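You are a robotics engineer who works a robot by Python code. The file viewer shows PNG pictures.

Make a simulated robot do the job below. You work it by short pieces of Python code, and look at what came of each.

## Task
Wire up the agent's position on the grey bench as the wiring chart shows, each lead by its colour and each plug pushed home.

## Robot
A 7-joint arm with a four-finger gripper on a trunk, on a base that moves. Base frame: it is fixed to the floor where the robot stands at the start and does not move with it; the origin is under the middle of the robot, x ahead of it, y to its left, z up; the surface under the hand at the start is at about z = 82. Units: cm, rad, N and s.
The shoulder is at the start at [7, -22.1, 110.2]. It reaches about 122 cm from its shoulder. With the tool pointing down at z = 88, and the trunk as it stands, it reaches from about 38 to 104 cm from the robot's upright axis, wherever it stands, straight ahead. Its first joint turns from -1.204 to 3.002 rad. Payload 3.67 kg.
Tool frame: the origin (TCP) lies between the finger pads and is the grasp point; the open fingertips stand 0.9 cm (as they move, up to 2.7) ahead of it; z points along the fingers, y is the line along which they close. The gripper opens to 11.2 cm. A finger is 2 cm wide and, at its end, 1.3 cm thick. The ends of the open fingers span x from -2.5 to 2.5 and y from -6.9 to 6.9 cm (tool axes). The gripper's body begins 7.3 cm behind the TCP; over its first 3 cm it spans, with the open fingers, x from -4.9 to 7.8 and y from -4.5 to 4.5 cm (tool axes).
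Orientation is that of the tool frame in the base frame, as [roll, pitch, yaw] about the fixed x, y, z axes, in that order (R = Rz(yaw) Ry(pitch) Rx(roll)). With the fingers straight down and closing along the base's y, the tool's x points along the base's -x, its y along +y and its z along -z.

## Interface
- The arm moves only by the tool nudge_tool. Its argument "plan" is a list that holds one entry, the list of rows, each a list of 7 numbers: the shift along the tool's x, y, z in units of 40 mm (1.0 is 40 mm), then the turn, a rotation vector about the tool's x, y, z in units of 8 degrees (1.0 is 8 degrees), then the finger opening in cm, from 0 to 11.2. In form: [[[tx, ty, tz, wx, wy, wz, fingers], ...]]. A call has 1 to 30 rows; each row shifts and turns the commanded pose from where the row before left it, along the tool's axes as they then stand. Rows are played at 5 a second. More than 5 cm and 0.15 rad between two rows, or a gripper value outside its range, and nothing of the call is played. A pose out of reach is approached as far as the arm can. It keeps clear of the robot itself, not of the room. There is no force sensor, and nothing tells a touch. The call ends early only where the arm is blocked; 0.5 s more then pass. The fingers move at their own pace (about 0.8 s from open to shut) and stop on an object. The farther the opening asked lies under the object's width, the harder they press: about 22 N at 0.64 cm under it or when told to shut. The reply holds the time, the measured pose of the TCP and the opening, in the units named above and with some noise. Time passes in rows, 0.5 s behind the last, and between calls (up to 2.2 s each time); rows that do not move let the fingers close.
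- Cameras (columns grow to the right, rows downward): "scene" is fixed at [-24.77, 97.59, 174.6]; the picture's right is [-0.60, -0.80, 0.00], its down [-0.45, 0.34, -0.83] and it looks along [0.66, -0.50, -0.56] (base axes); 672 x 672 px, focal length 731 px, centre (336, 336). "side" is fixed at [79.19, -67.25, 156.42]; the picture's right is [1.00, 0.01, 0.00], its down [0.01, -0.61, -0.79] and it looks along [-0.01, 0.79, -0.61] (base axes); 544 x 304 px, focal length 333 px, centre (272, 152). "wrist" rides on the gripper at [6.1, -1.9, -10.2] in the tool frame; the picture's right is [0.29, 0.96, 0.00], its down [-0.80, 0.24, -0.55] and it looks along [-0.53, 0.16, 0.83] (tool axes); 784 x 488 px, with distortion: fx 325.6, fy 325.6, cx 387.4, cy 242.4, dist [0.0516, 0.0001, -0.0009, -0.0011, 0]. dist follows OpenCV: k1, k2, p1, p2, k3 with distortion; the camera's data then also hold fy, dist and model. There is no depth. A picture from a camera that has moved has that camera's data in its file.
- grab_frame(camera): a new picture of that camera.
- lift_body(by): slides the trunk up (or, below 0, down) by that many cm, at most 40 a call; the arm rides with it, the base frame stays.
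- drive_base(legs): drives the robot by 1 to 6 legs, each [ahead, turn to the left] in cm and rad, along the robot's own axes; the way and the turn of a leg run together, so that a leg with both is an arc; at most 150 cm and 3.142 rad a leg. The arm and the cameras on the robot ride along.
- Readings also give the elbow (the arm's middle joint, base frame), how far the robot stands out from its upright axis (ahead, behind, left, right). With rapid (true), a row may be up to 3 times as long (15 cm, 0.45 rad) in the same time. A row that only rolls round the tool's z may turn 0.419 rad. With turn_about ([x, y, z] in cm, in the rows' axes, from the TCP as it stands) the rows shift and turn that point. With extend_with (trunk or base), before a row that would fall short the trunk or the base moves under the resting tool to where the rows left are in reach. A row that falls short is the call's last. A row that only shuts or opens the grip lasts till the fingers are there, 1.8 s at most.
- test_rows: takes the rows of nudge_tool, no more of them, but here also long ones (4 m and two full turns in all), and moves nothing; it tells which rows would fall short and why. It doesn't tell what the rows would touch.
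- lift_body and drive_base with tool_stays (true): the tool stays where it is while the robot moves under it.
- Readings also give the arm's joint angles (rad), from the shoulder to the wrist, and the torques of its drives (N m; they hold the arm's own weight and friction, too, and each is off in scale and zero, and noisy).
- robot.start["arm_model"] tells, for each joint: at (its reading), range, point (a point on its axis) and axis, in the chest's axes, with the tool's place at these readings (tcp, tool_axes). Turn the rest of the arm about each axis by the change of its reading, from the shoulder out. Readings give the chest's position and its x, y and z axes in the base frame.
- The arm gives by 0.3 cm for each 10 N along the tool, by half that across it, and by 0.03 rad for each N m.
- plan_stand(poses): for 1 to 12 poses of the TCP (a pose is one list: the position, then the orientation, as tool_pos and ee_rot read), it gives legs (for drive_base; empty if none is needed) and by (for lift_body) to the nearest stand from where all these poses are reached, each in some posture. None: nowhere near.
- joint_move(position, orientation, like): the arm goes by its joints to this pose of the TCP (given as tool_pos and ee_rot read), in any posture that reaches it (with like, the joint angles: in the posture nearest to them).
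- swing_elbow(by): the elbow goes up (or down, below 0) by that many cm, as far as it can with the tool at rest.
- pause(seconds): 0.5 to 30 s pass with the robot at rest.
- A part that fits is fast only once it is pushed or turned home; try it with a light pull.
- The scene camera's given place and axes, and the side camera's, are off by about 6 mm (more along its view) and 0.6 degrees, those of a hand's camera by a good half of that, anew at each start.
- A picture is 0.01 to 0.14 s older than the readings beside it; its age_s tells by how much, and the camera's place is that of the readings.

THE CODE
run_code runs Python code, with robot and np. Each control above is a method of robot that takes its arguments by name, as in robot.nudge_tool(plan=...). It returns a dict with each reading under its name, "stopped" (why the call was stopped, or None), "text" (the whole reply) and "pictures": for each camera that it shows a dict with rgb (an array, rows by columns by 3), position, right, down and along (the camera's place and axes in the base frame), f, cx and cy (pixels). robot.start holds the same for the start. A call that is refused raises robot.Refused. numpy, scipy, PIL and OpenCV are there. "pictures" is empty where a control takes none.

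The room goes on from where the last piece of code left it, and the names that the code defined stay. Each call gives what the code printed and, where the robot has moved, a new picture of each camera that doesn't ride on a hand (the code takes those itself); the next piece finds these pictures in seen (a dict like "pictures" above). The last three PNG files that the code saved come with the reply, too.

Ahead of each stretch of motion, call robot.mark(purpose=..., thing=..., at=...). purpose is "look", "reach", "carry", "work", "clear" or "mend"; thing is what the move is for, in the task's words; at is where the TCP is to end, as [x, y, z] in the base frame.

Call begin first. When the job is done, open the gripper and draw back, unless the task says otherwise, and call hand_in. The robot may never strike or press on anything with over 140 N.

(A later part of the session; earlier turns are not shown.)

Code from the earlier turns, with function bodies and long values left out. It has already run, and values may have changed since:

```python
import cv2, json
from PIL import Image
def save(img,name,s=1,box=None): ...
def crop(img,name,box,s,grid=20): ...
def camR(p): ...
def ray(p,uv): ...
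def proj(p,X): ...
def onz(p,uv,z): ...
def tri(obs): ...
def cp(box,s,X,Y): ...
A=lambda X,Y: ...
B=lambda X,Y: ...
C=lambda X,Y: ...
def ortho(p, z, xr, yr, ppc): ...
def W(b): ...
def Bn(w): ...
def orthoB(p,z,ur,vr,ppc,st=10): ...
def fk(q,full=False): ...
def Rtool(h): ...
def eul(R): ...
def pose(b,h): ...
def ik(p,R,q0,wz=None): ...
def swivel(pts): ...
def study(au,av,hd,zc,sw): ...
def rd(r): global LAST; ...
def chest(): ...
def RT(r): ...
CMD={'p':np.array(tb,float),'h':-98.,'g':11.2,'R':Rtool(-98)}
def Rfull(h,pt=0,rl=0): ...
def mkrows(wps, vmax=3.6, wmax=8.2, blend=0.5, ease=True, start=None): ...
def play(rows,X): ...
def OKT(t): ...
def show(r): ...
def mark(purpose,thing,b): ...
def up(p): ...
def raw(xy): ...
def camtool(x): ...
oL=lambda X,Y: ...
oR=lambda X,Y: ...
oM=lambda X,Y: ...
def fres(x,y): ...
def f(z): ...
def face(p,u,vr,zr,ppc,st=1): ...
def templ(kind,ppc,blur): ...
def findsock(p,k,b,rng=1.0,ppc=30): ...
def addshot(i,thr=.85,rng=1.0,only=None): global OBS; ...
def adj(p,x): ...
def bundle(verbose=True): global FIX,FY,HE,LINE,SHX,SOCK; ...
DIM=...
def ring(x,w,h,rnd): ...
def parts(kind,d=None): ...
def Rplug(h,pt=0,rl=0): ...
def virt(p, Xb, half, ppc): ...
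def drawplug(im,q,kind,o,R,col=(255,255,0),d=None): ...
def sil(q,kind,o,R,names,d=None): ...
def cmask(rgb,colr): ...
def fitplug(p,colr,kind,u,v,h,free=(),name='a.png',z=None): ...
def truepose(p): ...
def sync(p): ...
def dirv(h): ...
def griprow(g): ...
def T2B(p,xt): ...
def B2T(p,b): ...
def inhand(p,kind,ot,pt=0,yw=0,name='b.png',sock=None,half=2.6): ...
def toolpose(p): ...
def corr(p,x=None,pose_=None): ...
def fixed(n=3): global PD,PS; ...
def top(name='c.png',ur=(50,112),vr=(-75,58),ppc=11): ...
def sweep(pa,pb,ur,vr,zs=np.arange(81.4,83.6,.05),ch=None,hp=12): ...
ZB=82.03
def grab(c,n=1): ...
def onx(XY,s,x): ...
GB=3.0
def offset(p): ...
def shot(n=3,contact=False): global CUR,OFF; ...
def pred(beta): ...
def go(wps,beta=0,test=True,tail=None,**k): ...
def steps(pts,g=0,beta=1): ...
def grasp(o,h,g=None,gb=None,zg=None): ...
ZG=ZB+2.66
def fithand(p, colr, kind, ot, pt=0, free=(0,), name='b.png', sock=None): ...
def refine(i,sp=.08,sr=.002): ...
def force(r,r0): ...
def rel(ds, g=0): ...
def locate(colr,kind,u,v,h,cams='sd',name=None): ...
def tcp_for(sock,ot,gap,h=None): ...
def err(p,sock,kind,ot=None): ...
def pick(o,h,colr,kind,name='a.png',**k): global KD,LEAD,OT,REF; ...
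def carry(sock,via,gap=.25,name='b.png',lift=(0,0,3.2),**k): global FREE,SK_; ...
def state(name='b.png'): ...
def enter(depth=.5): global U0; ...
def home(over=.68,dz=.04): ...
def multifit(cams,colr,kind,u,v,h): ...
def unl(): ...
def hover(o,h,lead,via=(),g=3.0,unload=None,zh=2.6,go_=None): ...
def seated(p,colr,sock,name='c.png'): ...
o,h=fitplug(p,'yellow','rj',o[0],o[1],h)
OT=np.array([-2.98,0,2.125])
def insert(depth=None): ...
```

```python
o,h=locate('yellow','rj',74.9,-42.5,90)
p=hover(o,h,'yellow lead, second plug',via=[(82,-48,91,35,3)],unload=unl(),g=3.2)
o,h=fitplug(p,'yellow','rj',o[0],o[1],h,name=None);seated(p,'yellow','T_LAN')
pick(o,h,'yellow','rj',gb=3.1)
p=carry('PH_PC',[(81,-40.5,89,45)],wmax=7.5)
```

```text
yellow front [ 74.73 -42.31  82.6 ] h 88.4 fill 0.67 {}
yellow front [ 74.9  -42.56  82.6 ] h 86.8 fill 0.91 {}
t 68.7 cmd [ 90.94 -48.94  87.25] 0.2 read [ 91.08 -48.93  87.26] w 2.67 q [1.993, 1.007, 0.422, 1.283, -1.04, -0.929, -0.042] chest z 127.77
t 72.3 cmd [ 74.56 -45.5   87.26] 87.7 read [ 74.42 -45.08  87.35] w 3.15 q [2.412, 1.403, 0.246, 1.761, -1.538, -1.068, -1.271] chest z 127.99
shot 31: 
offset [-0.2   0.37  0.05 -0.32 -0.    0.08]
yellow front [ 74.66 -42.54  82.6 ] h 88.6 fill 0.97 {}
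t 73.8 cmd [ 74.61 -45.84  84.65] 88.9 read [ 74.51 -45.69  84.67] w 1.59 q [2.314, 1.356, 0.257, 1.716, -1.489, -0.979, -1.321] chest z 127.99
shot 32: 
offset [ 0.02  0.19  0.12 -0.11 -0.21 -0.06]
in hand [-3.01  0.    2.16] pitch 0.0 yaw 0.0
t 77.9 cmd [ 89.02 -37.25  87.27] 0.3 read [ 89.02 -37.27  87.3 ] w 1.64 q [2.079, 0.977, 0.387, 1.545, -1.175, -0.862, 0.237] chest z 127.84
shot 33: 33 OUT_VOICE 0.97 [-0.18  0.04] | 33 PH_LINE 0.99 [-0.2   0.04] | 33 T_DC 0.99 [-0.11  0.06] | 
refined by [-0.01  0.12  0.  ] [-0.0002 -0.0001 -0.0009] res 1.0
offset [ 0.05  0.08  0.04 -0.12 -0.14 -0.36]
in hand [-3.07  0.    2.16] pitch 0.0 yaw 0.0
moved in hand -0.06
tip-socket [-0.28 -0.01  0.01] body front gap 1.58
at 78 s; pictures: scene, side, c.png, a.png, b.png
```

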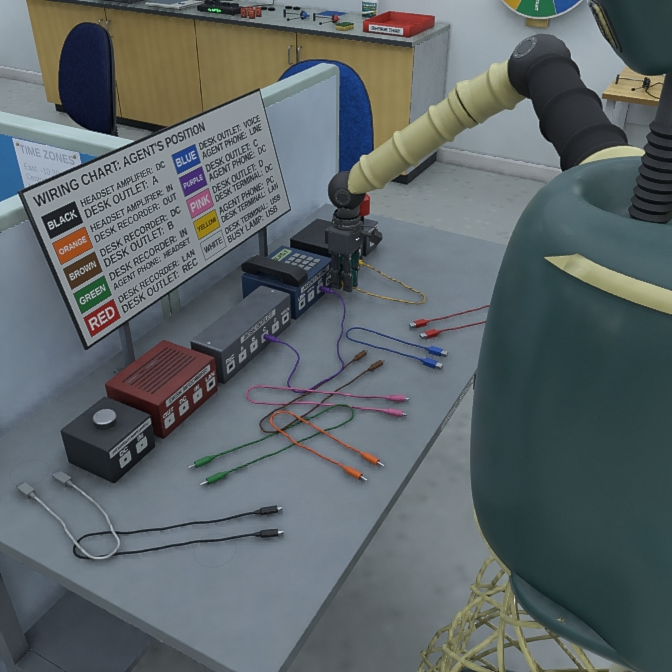

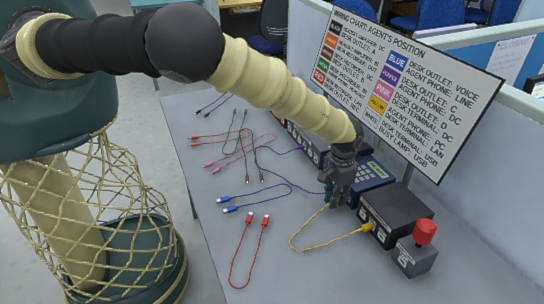

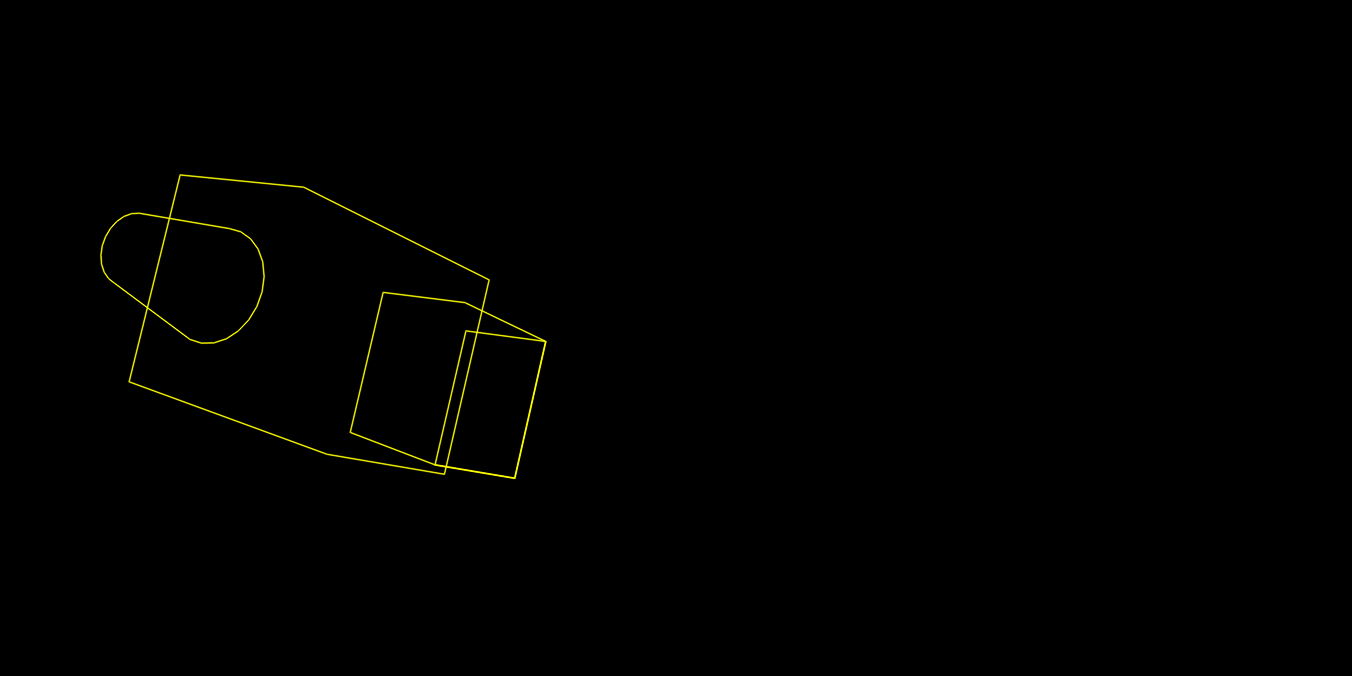

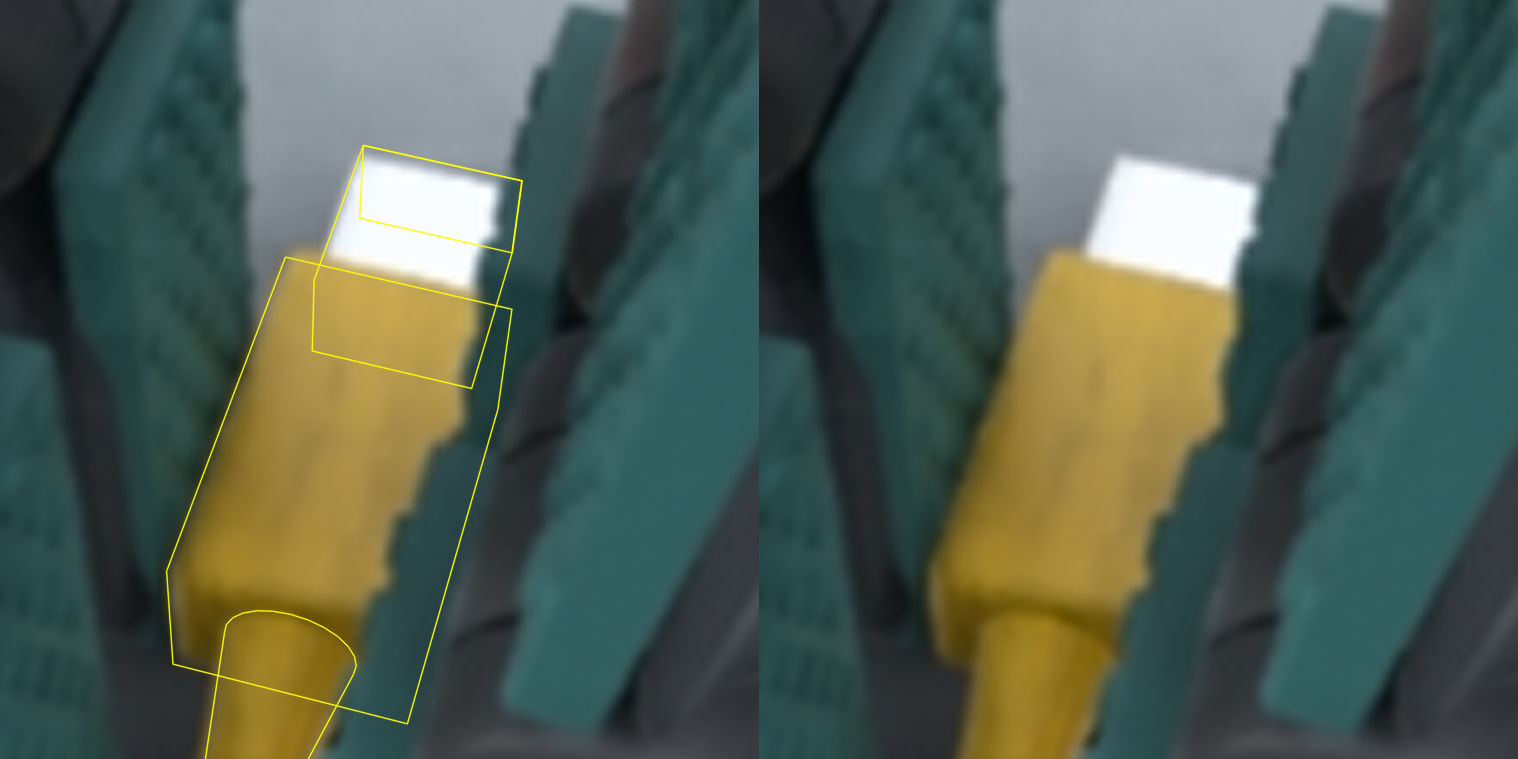

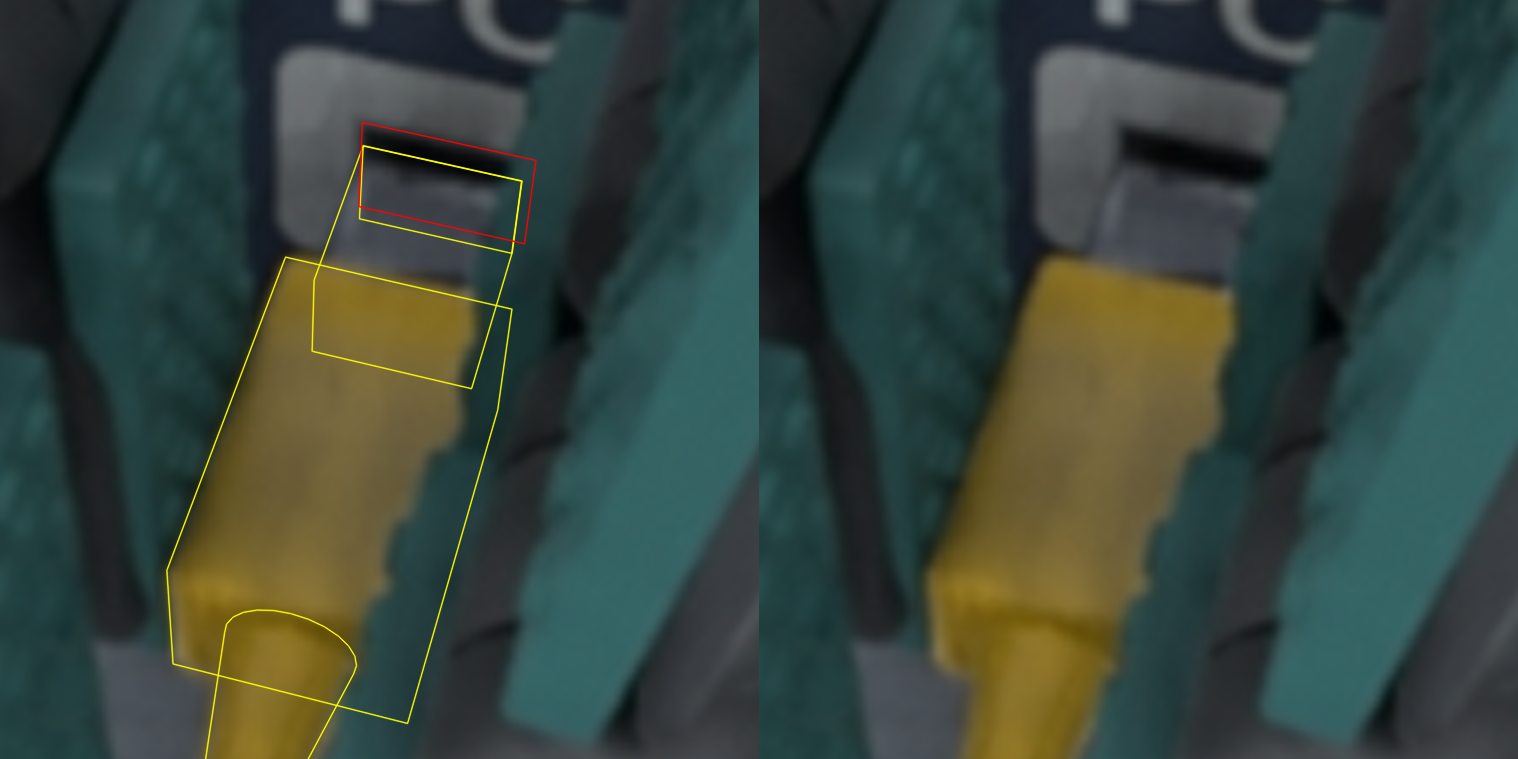

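```python
OT[0]=-3.08
insert();top()
```

```text
tip-socket [-0.22 -0.01  0.01] body front gap 1.52
t 79.1 cmd [ 89.83 -37.25  87.25] 0.3 read [ 89.69 -37.22  87.26] w 1.61 q [2.066, 0.962, 0.394, 1.525, -1.162, -0.862, 0.236] chest z 127.84
shot 34: 34 OUT_VOICE 0.96 [ 0.09 -0.15] | 34 PH_LINE 0.98 [-0.01 -0.15] | 34 T_DC 0.99 [-0.2  -0.15] | 
refined by [0.09 0.13 0.04] [-0.0002 -0.0005 -0.0005] res 0.7
offset [-0.07  0.12  0.06 -0.46 -0.18 -0.1 ]
in hand [-3.06  0.    2.16] pitch 0.0 yaw 0.0
   => gap 0.84  side 0.01  up 0.02  slip 0.02  w 1.61 F [ 2.5  4.6 -2.6]
t 80.3 cmd [ 91.21 -37.25  87.29] 0.3 read [ 90.4  -37.19  87.33] w 1.61 q [2.042, 0.941, 0.408, 1.491, -1.133, -0.883, 0.211] chest z 127.82
shot 35: 35 OUT_VOICE 0.95 [ 0.51 -0.24] | 35 PH_LINE 0.97 [ 0.3  -0.25] | 35 T_DC 0.98 [-0.16 -0.27] | 
refined by [ 0.17  0.06 -0.01] [-0.0023 -0.0015 -0.0013] res 0.8
offset [-0.69  0.12  0.05 -0.2   0.81  0.02]
in hand [-3.05  0.    2.16] pitch 0.0 yaw 0.0
   => gap 0.14  side 0.02  up 0.00  slip 0.03  w 1.61 F [21.3  1.7 -3.2]
at 80 s; pictures: scene, side, a.png, b.png, c.png
```

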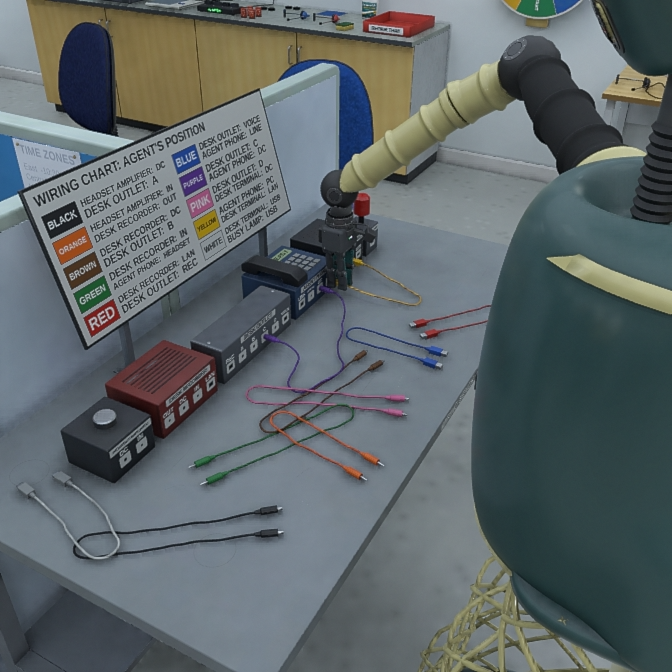

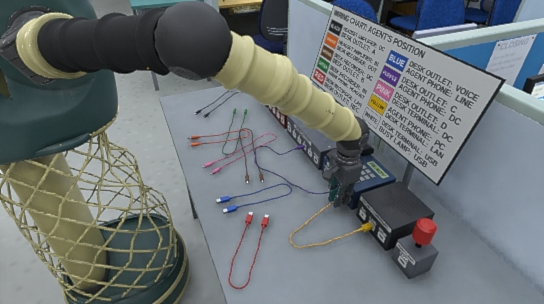

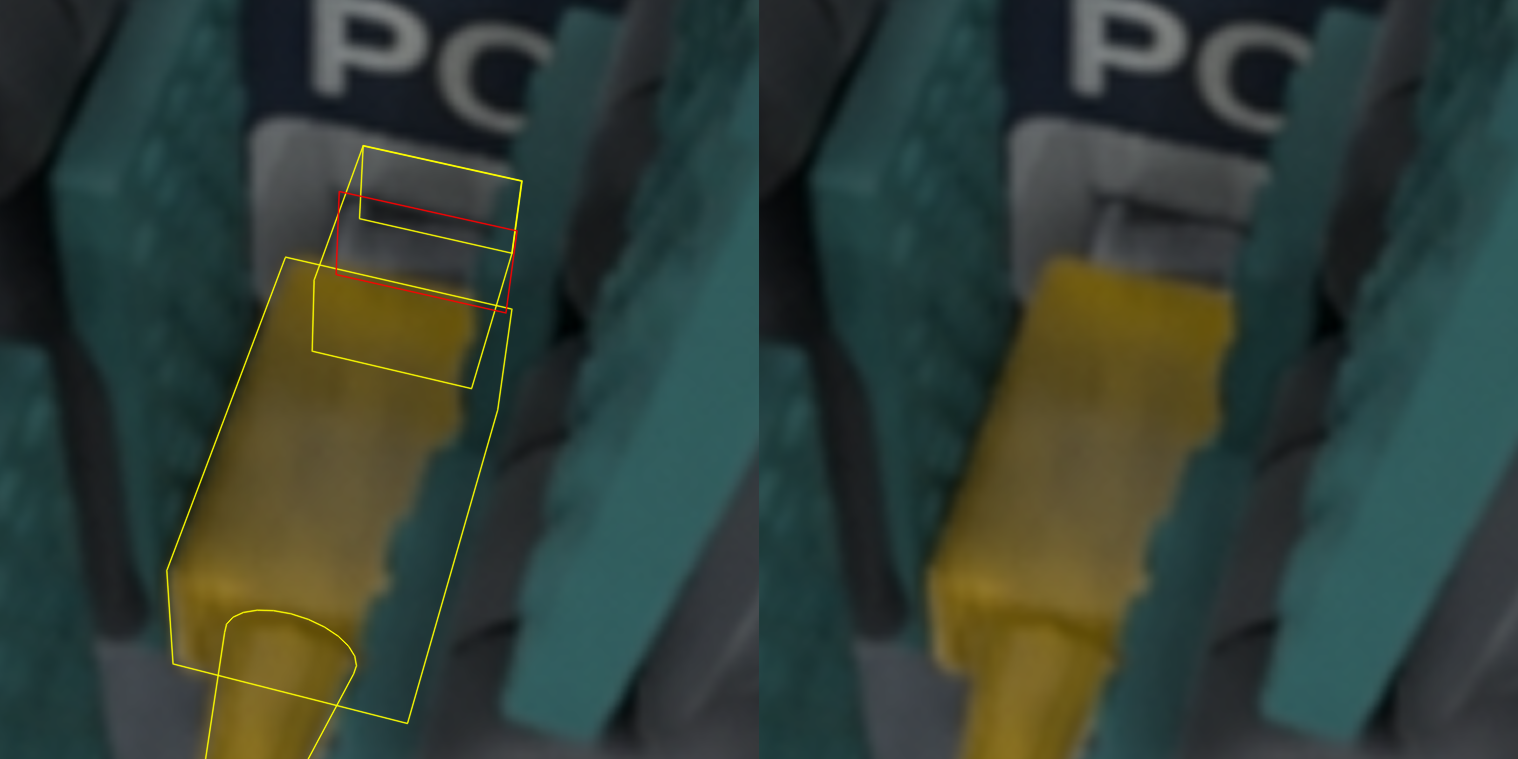

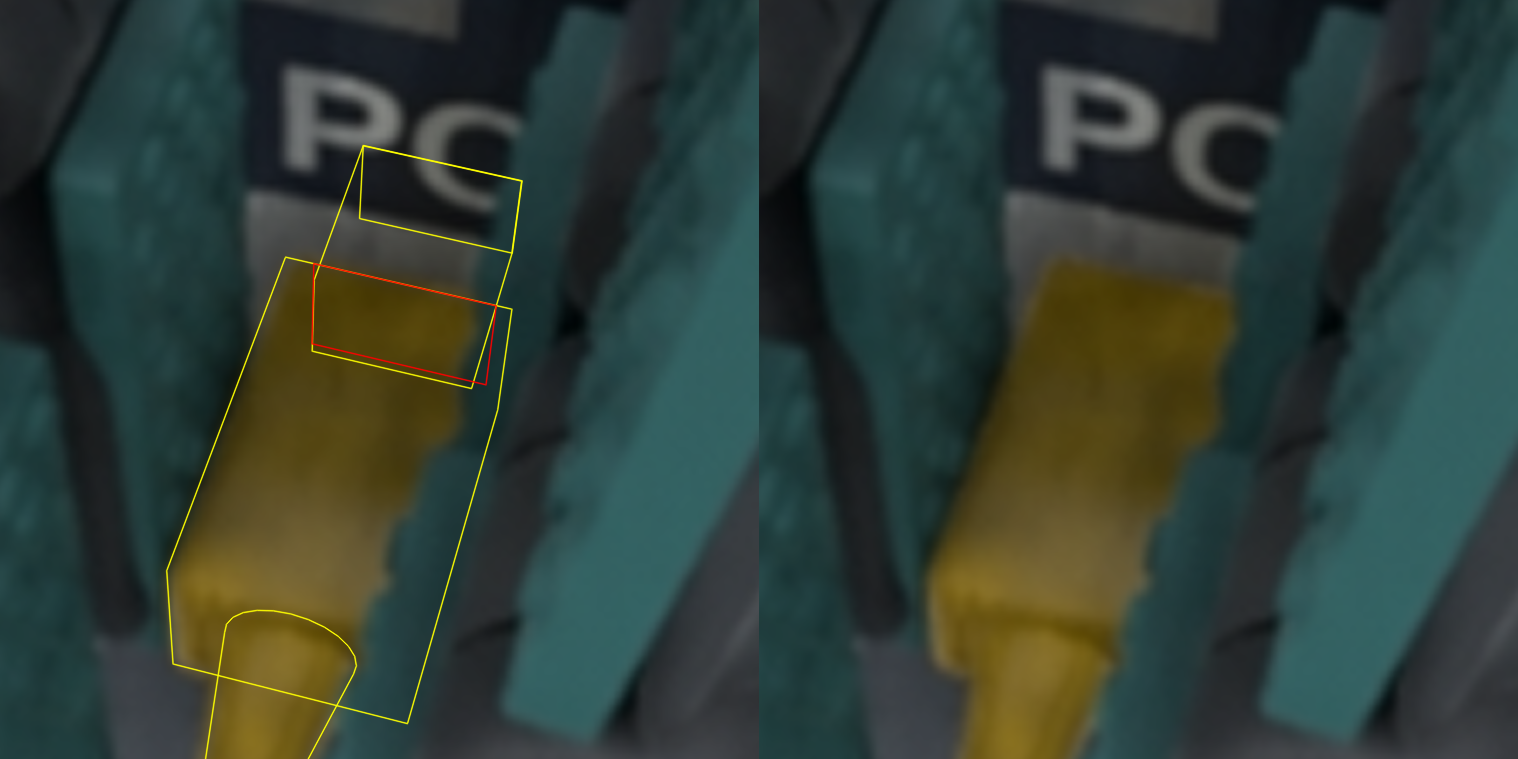

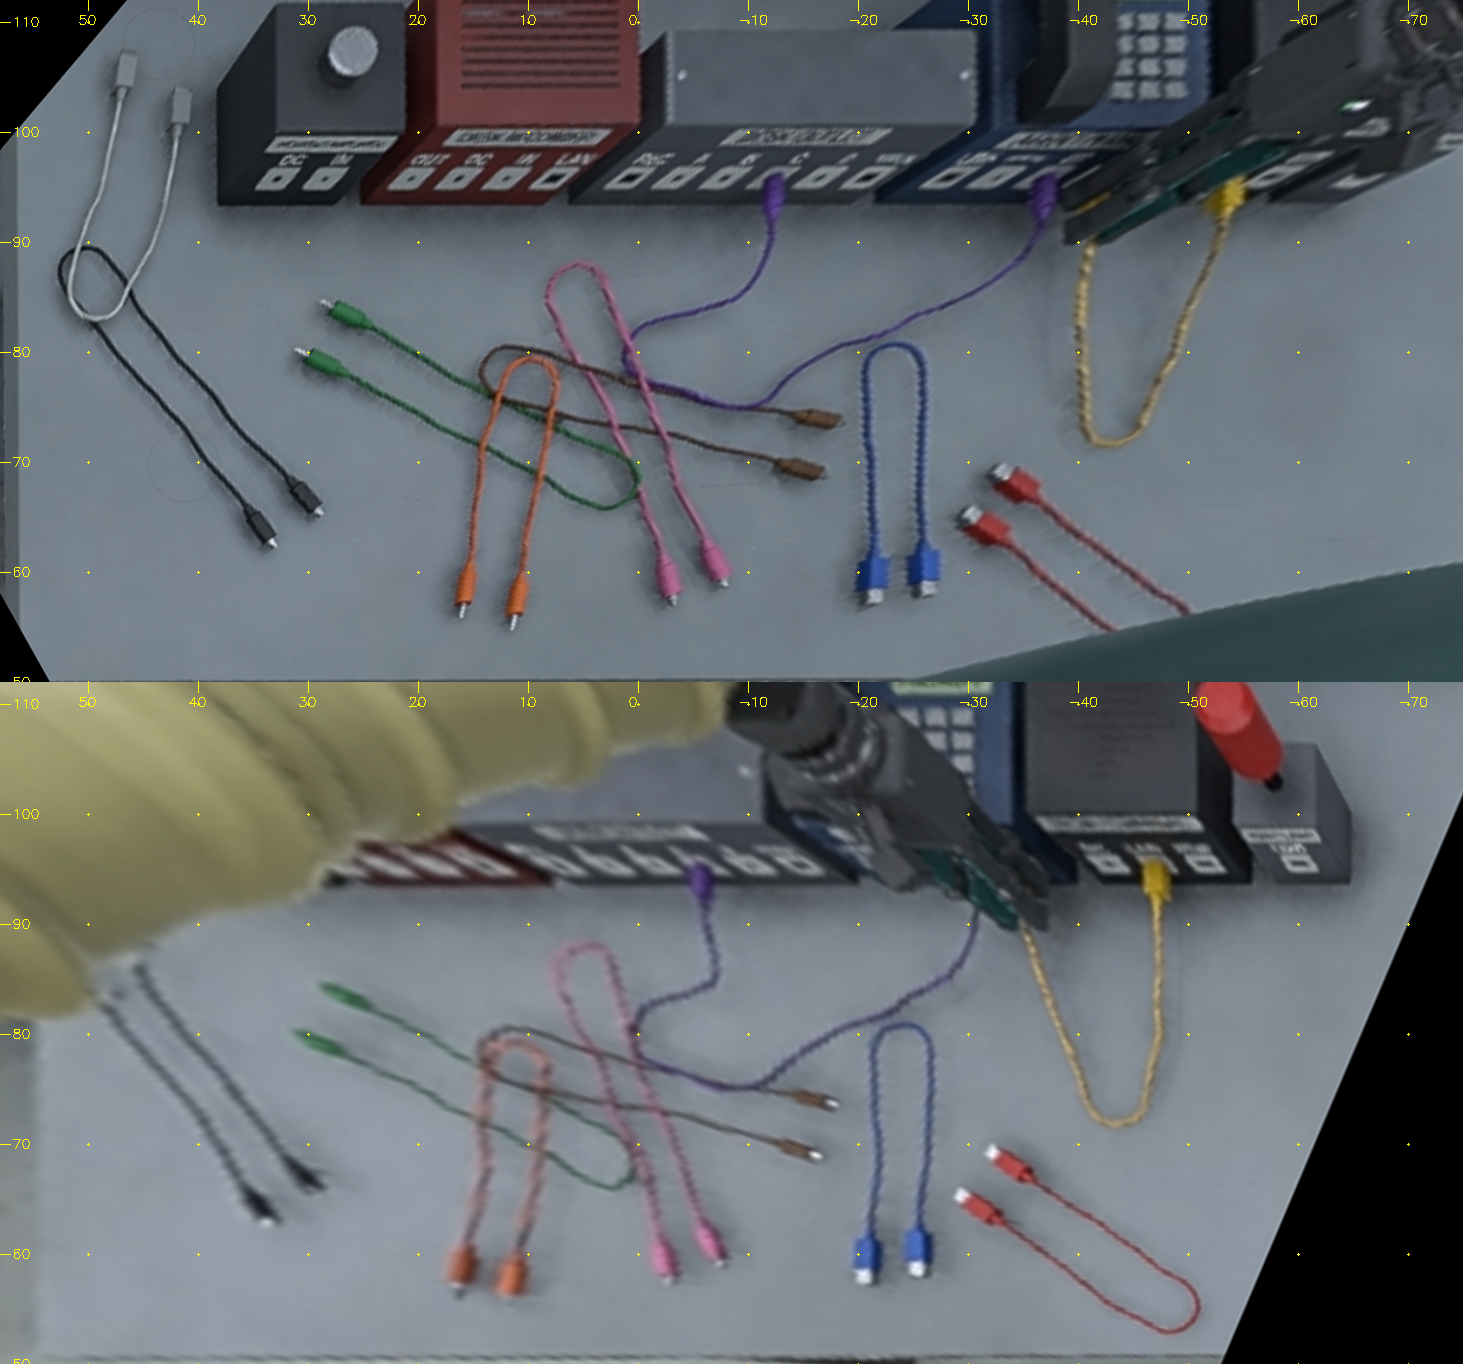

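```python
seated(SHX.get(33) or refine(33),'yellow','T_LAN')
o,h=locate('brown','dc',73.8,-17.3,-101,cams='s')
p=hover(o,h,'brown lead, first plug',via=[(82,-28,91.5,-35,2.6)],unload=unl(),g=2.4)
o,h=fitplug(p,'brown','dc',o[0],o[1],h);save(up(p),'b.png',1.7)
```

```text
refined by [-0.01  0.13  0.  ] [-0.0004 -0.0002 -0.0012] res 0.9
brown front [ 73.69 -17.41  82.63] h -96.9 fill 0.79 {}
t 81.5 cmd [ 90.46 -37.25  87.29] 0.3 read [ 90.43 -37.21  87.27] w 2.73 q [2.049, 0.953, 0.408, 1.508, -1.159, -0.871, 0.232] chest z 127.88
t 85.0 cmd [ 73.96 -14.53  87.26] -96.7 read [ 74.08 -14.12  87.3 ] w 2.44 q [2.269, 0.552, 0.056, 2.129, -1.382, -0.393, 2.644] chest z 127.61
shot 36: 36 PH_LINE 0.98 [-0.07 -0.13] | 
refined by [0.04 0.01 0.05] [-0.     -0.0013  0.0008] res 0.2
offset [0.15 0.44 0.07 0.14 0.19 0.1 ]
brown front [ 73.63 -17.42  82.63] h -101.7 fill 0.93 {}
at 85 s; pictures: scene, side, c.png, a.png, b.png
```

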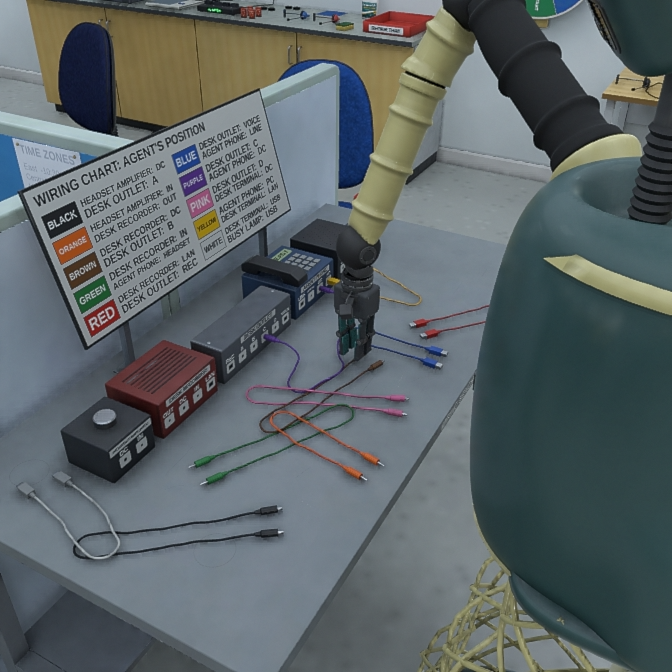

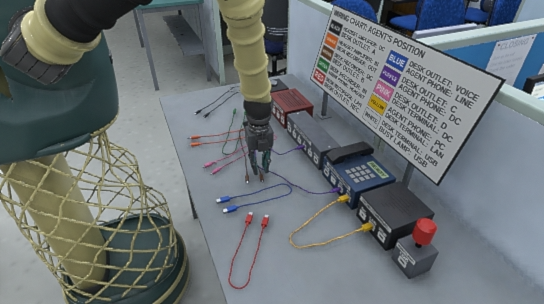

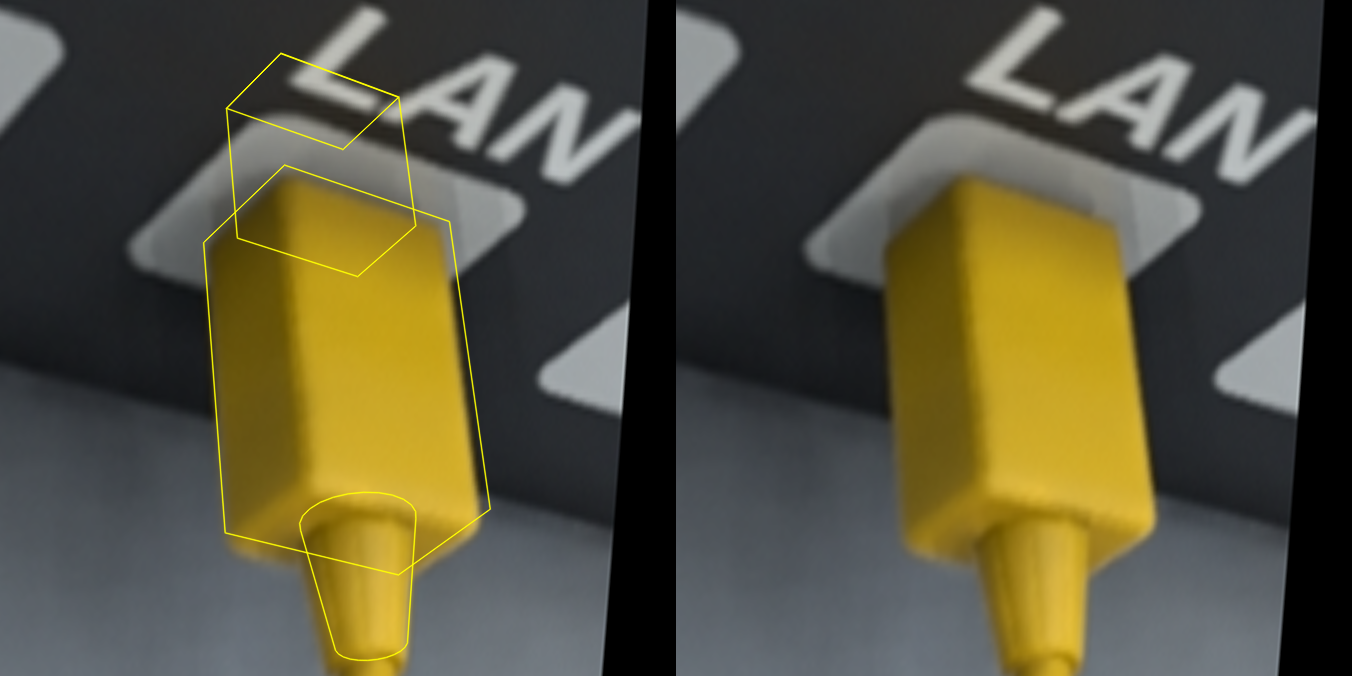

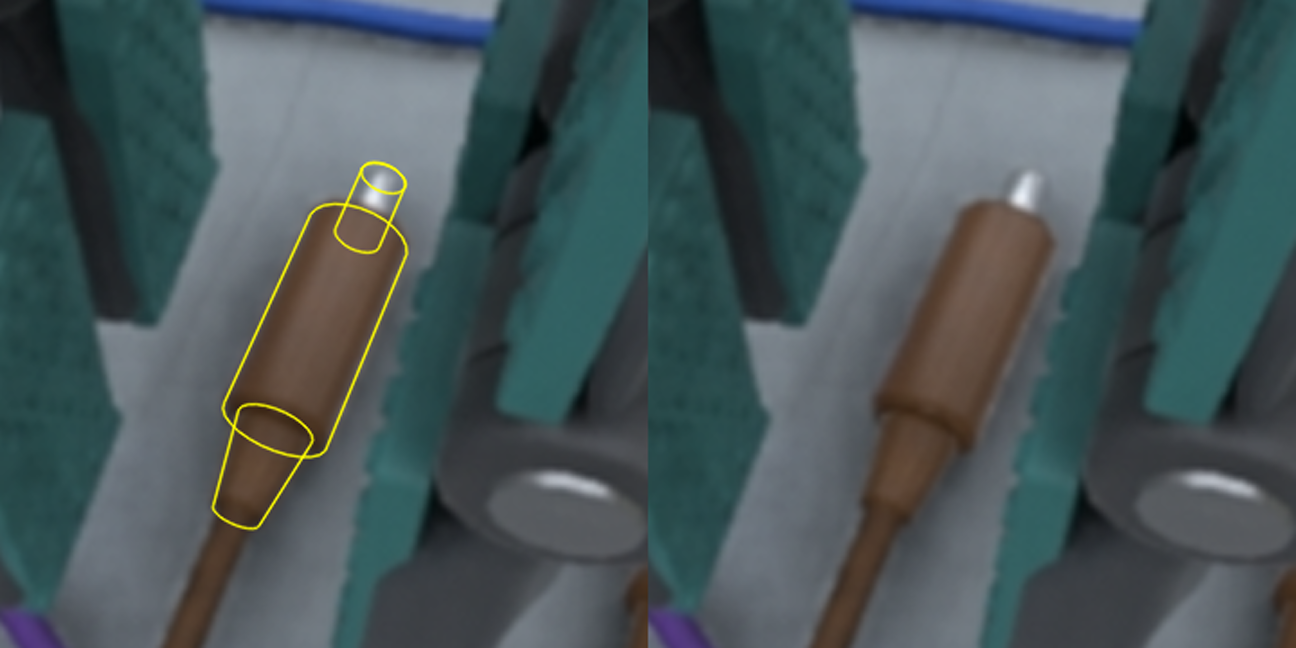

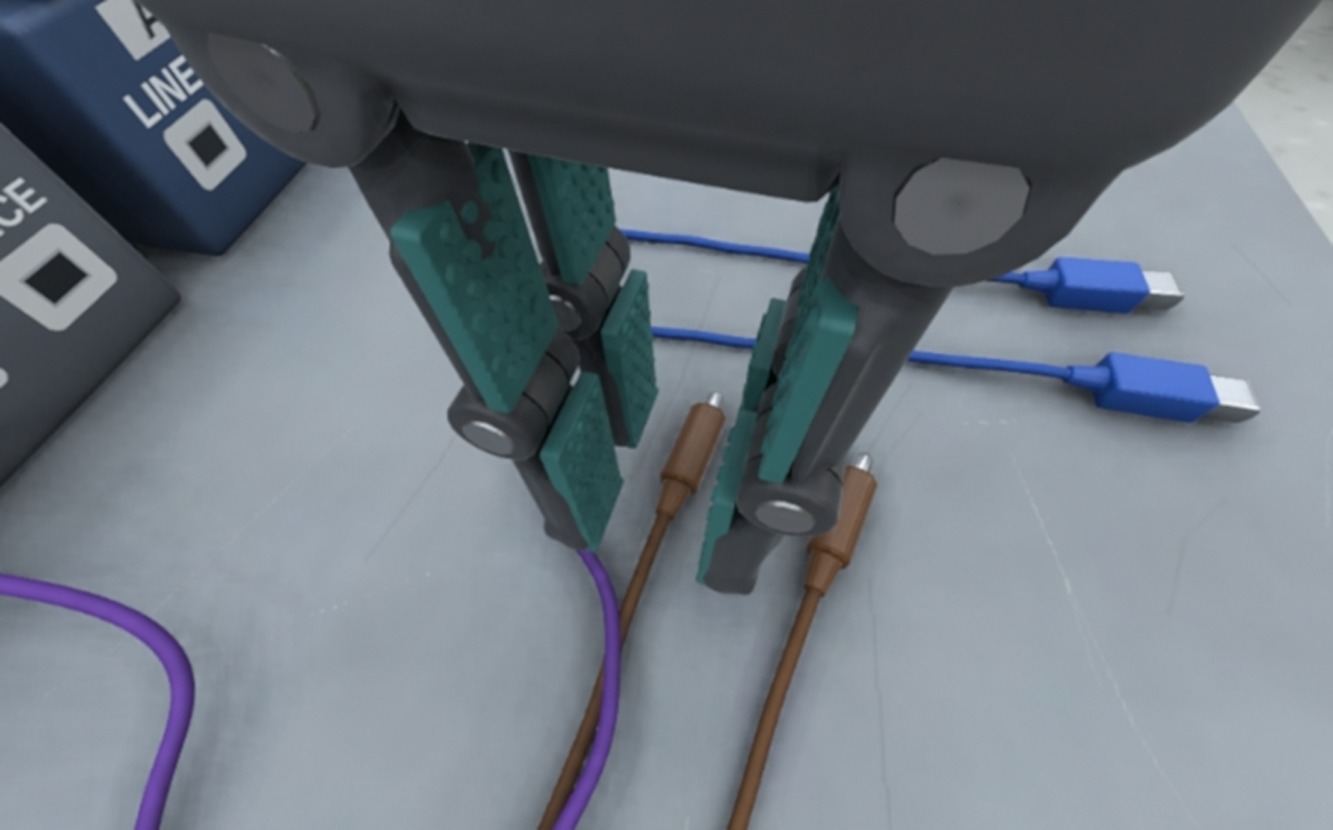

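```python
def foot(o,h,g,cams=None,name='c.png',gb=None,r=7,ppc=36):
    t=o-(gb or GB)*dirv(h);ur=(t[0]-r,t[0]+r);vr=(t[1]-r,t[1]+r);ims=[]
    for p in cams or [CUR,PS,PD]:
        im=orthoB(p,ZB+.25,ur,vr,ppc,2)
        for sx in(1,-1):
            for sy in(1,-1):
                c=np.array([t+sx*a*dirv(h)+sy*b*dirv(h+90) for a,b in((.5,g/2),(2.5,g/2),(2.5,g/2+1.3),(.5,g/2+1.3))])
                cv2.polylines(im,[np.int32(np.c_[(vr[1]-c[:,1])*ppc,(ur[1]-c[:,0])*ppc])],True,(0,255,255),1,cv2.LINE_AA)
        ims.append(im)
    Image.fromarray(np.hstack(ims)).save(name)
foot(o,h,2.1)
```

```text
at 85 s; pictures: c.png
```

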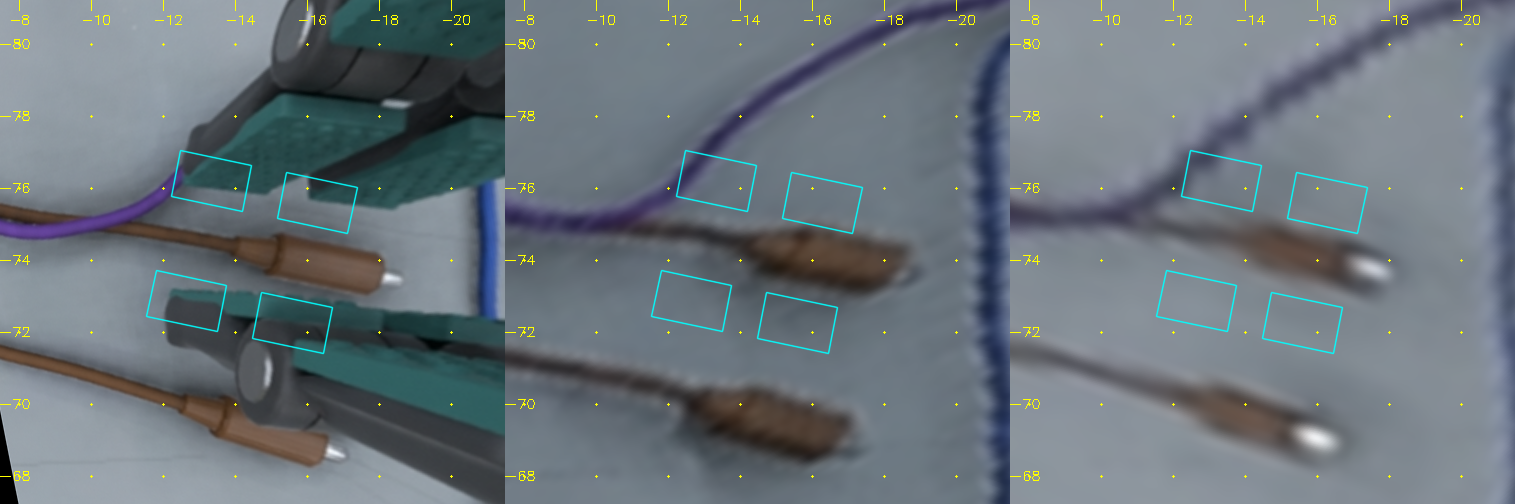

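```python
def grasp(o,h,g=None,gb=None,zg=None,fwd=0,side=0):
    gb=gb or GB;h=CMD['h']+(h-CMD['h']+180)%360-180;t=o-gb*dirv(h);g=g or CMD['g'];zg=zg or ZG
    s=t+fwd*dirv(h)+side*dirv(h+90)
    w=[(s[0],s[1],min(zg+1.6,CMD['p'][2]),h,g)]+([(s[0],s[1],zg+.03,h,g)] if fwd or side else [])+[(t[0],t[1],zg,h,g)]
    go(w,beta=.6,vmax=1.2 if fwd or side else 1.8,wmax=5,blend=.25 if fwd or side else .5,tail=[g,0])
    return shot(contact=True)
pick(o,h,'brown','dc',fwd=1.2,g=2.2)
p=carry('OUT_B',[(78,-9,90.5,-55)],lift=(-1.8,0,2.6),wmax=7.5)
top()
```

```text
t 86.7 cmd [ 74.1  -14.8   84.63] -101.7 read [ 74.01 -14.64  84.64] w 1.3 q [2.213, 0.518, 0.038, 2.103, -1.426, -0.339, 2.784] chest z 127.63
shot 37: 37 PH_LINE 0.98 [ 0.   -0.02] | 
refined by [0.06 0.05 0.04] [-0.0001 -0.0009  0.0018] res 0.2
offset [ 0.08  0.36  0.11 -0.27 -0.03  0.01]
in hand [-2.92  0.    2.11] pitch 0.0 yaw 0.0
t 90.7 cmd [89.42 -4.94 87.2 ] 0.3 read [89.51 -4.88 87.21] w 1.21 q [2.021, 0.579, 0.501, 1.799, -1.265, -0.735, 0.867] chest z 127.59
shot 38: 38 REC_IN 0.98 [0.05 0.06] | 38 REC_LAN 0.98 [0.02 0.05] | 38 OUT_D 0.98 [0.01 0.07] | 38 OUT_VOICE 0.96 [0.01 0.07] | 
refined by [ 0.    0.01 -0.02] [-0.0008 -0.0003 -0.001 ] res 1.0
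offset [ 0.09  0.09  0.06 -0.46 -0.16 -0.11]
in hand [-2.93  0.    2.11] pitch 0.0 yaw 0.0
moved in hand -0.01
tip-socket [-0.25 -0.07  0.03] body front gap 1.15
at 91 s; pictures: scene, side, a.png, b.png, c.png
```

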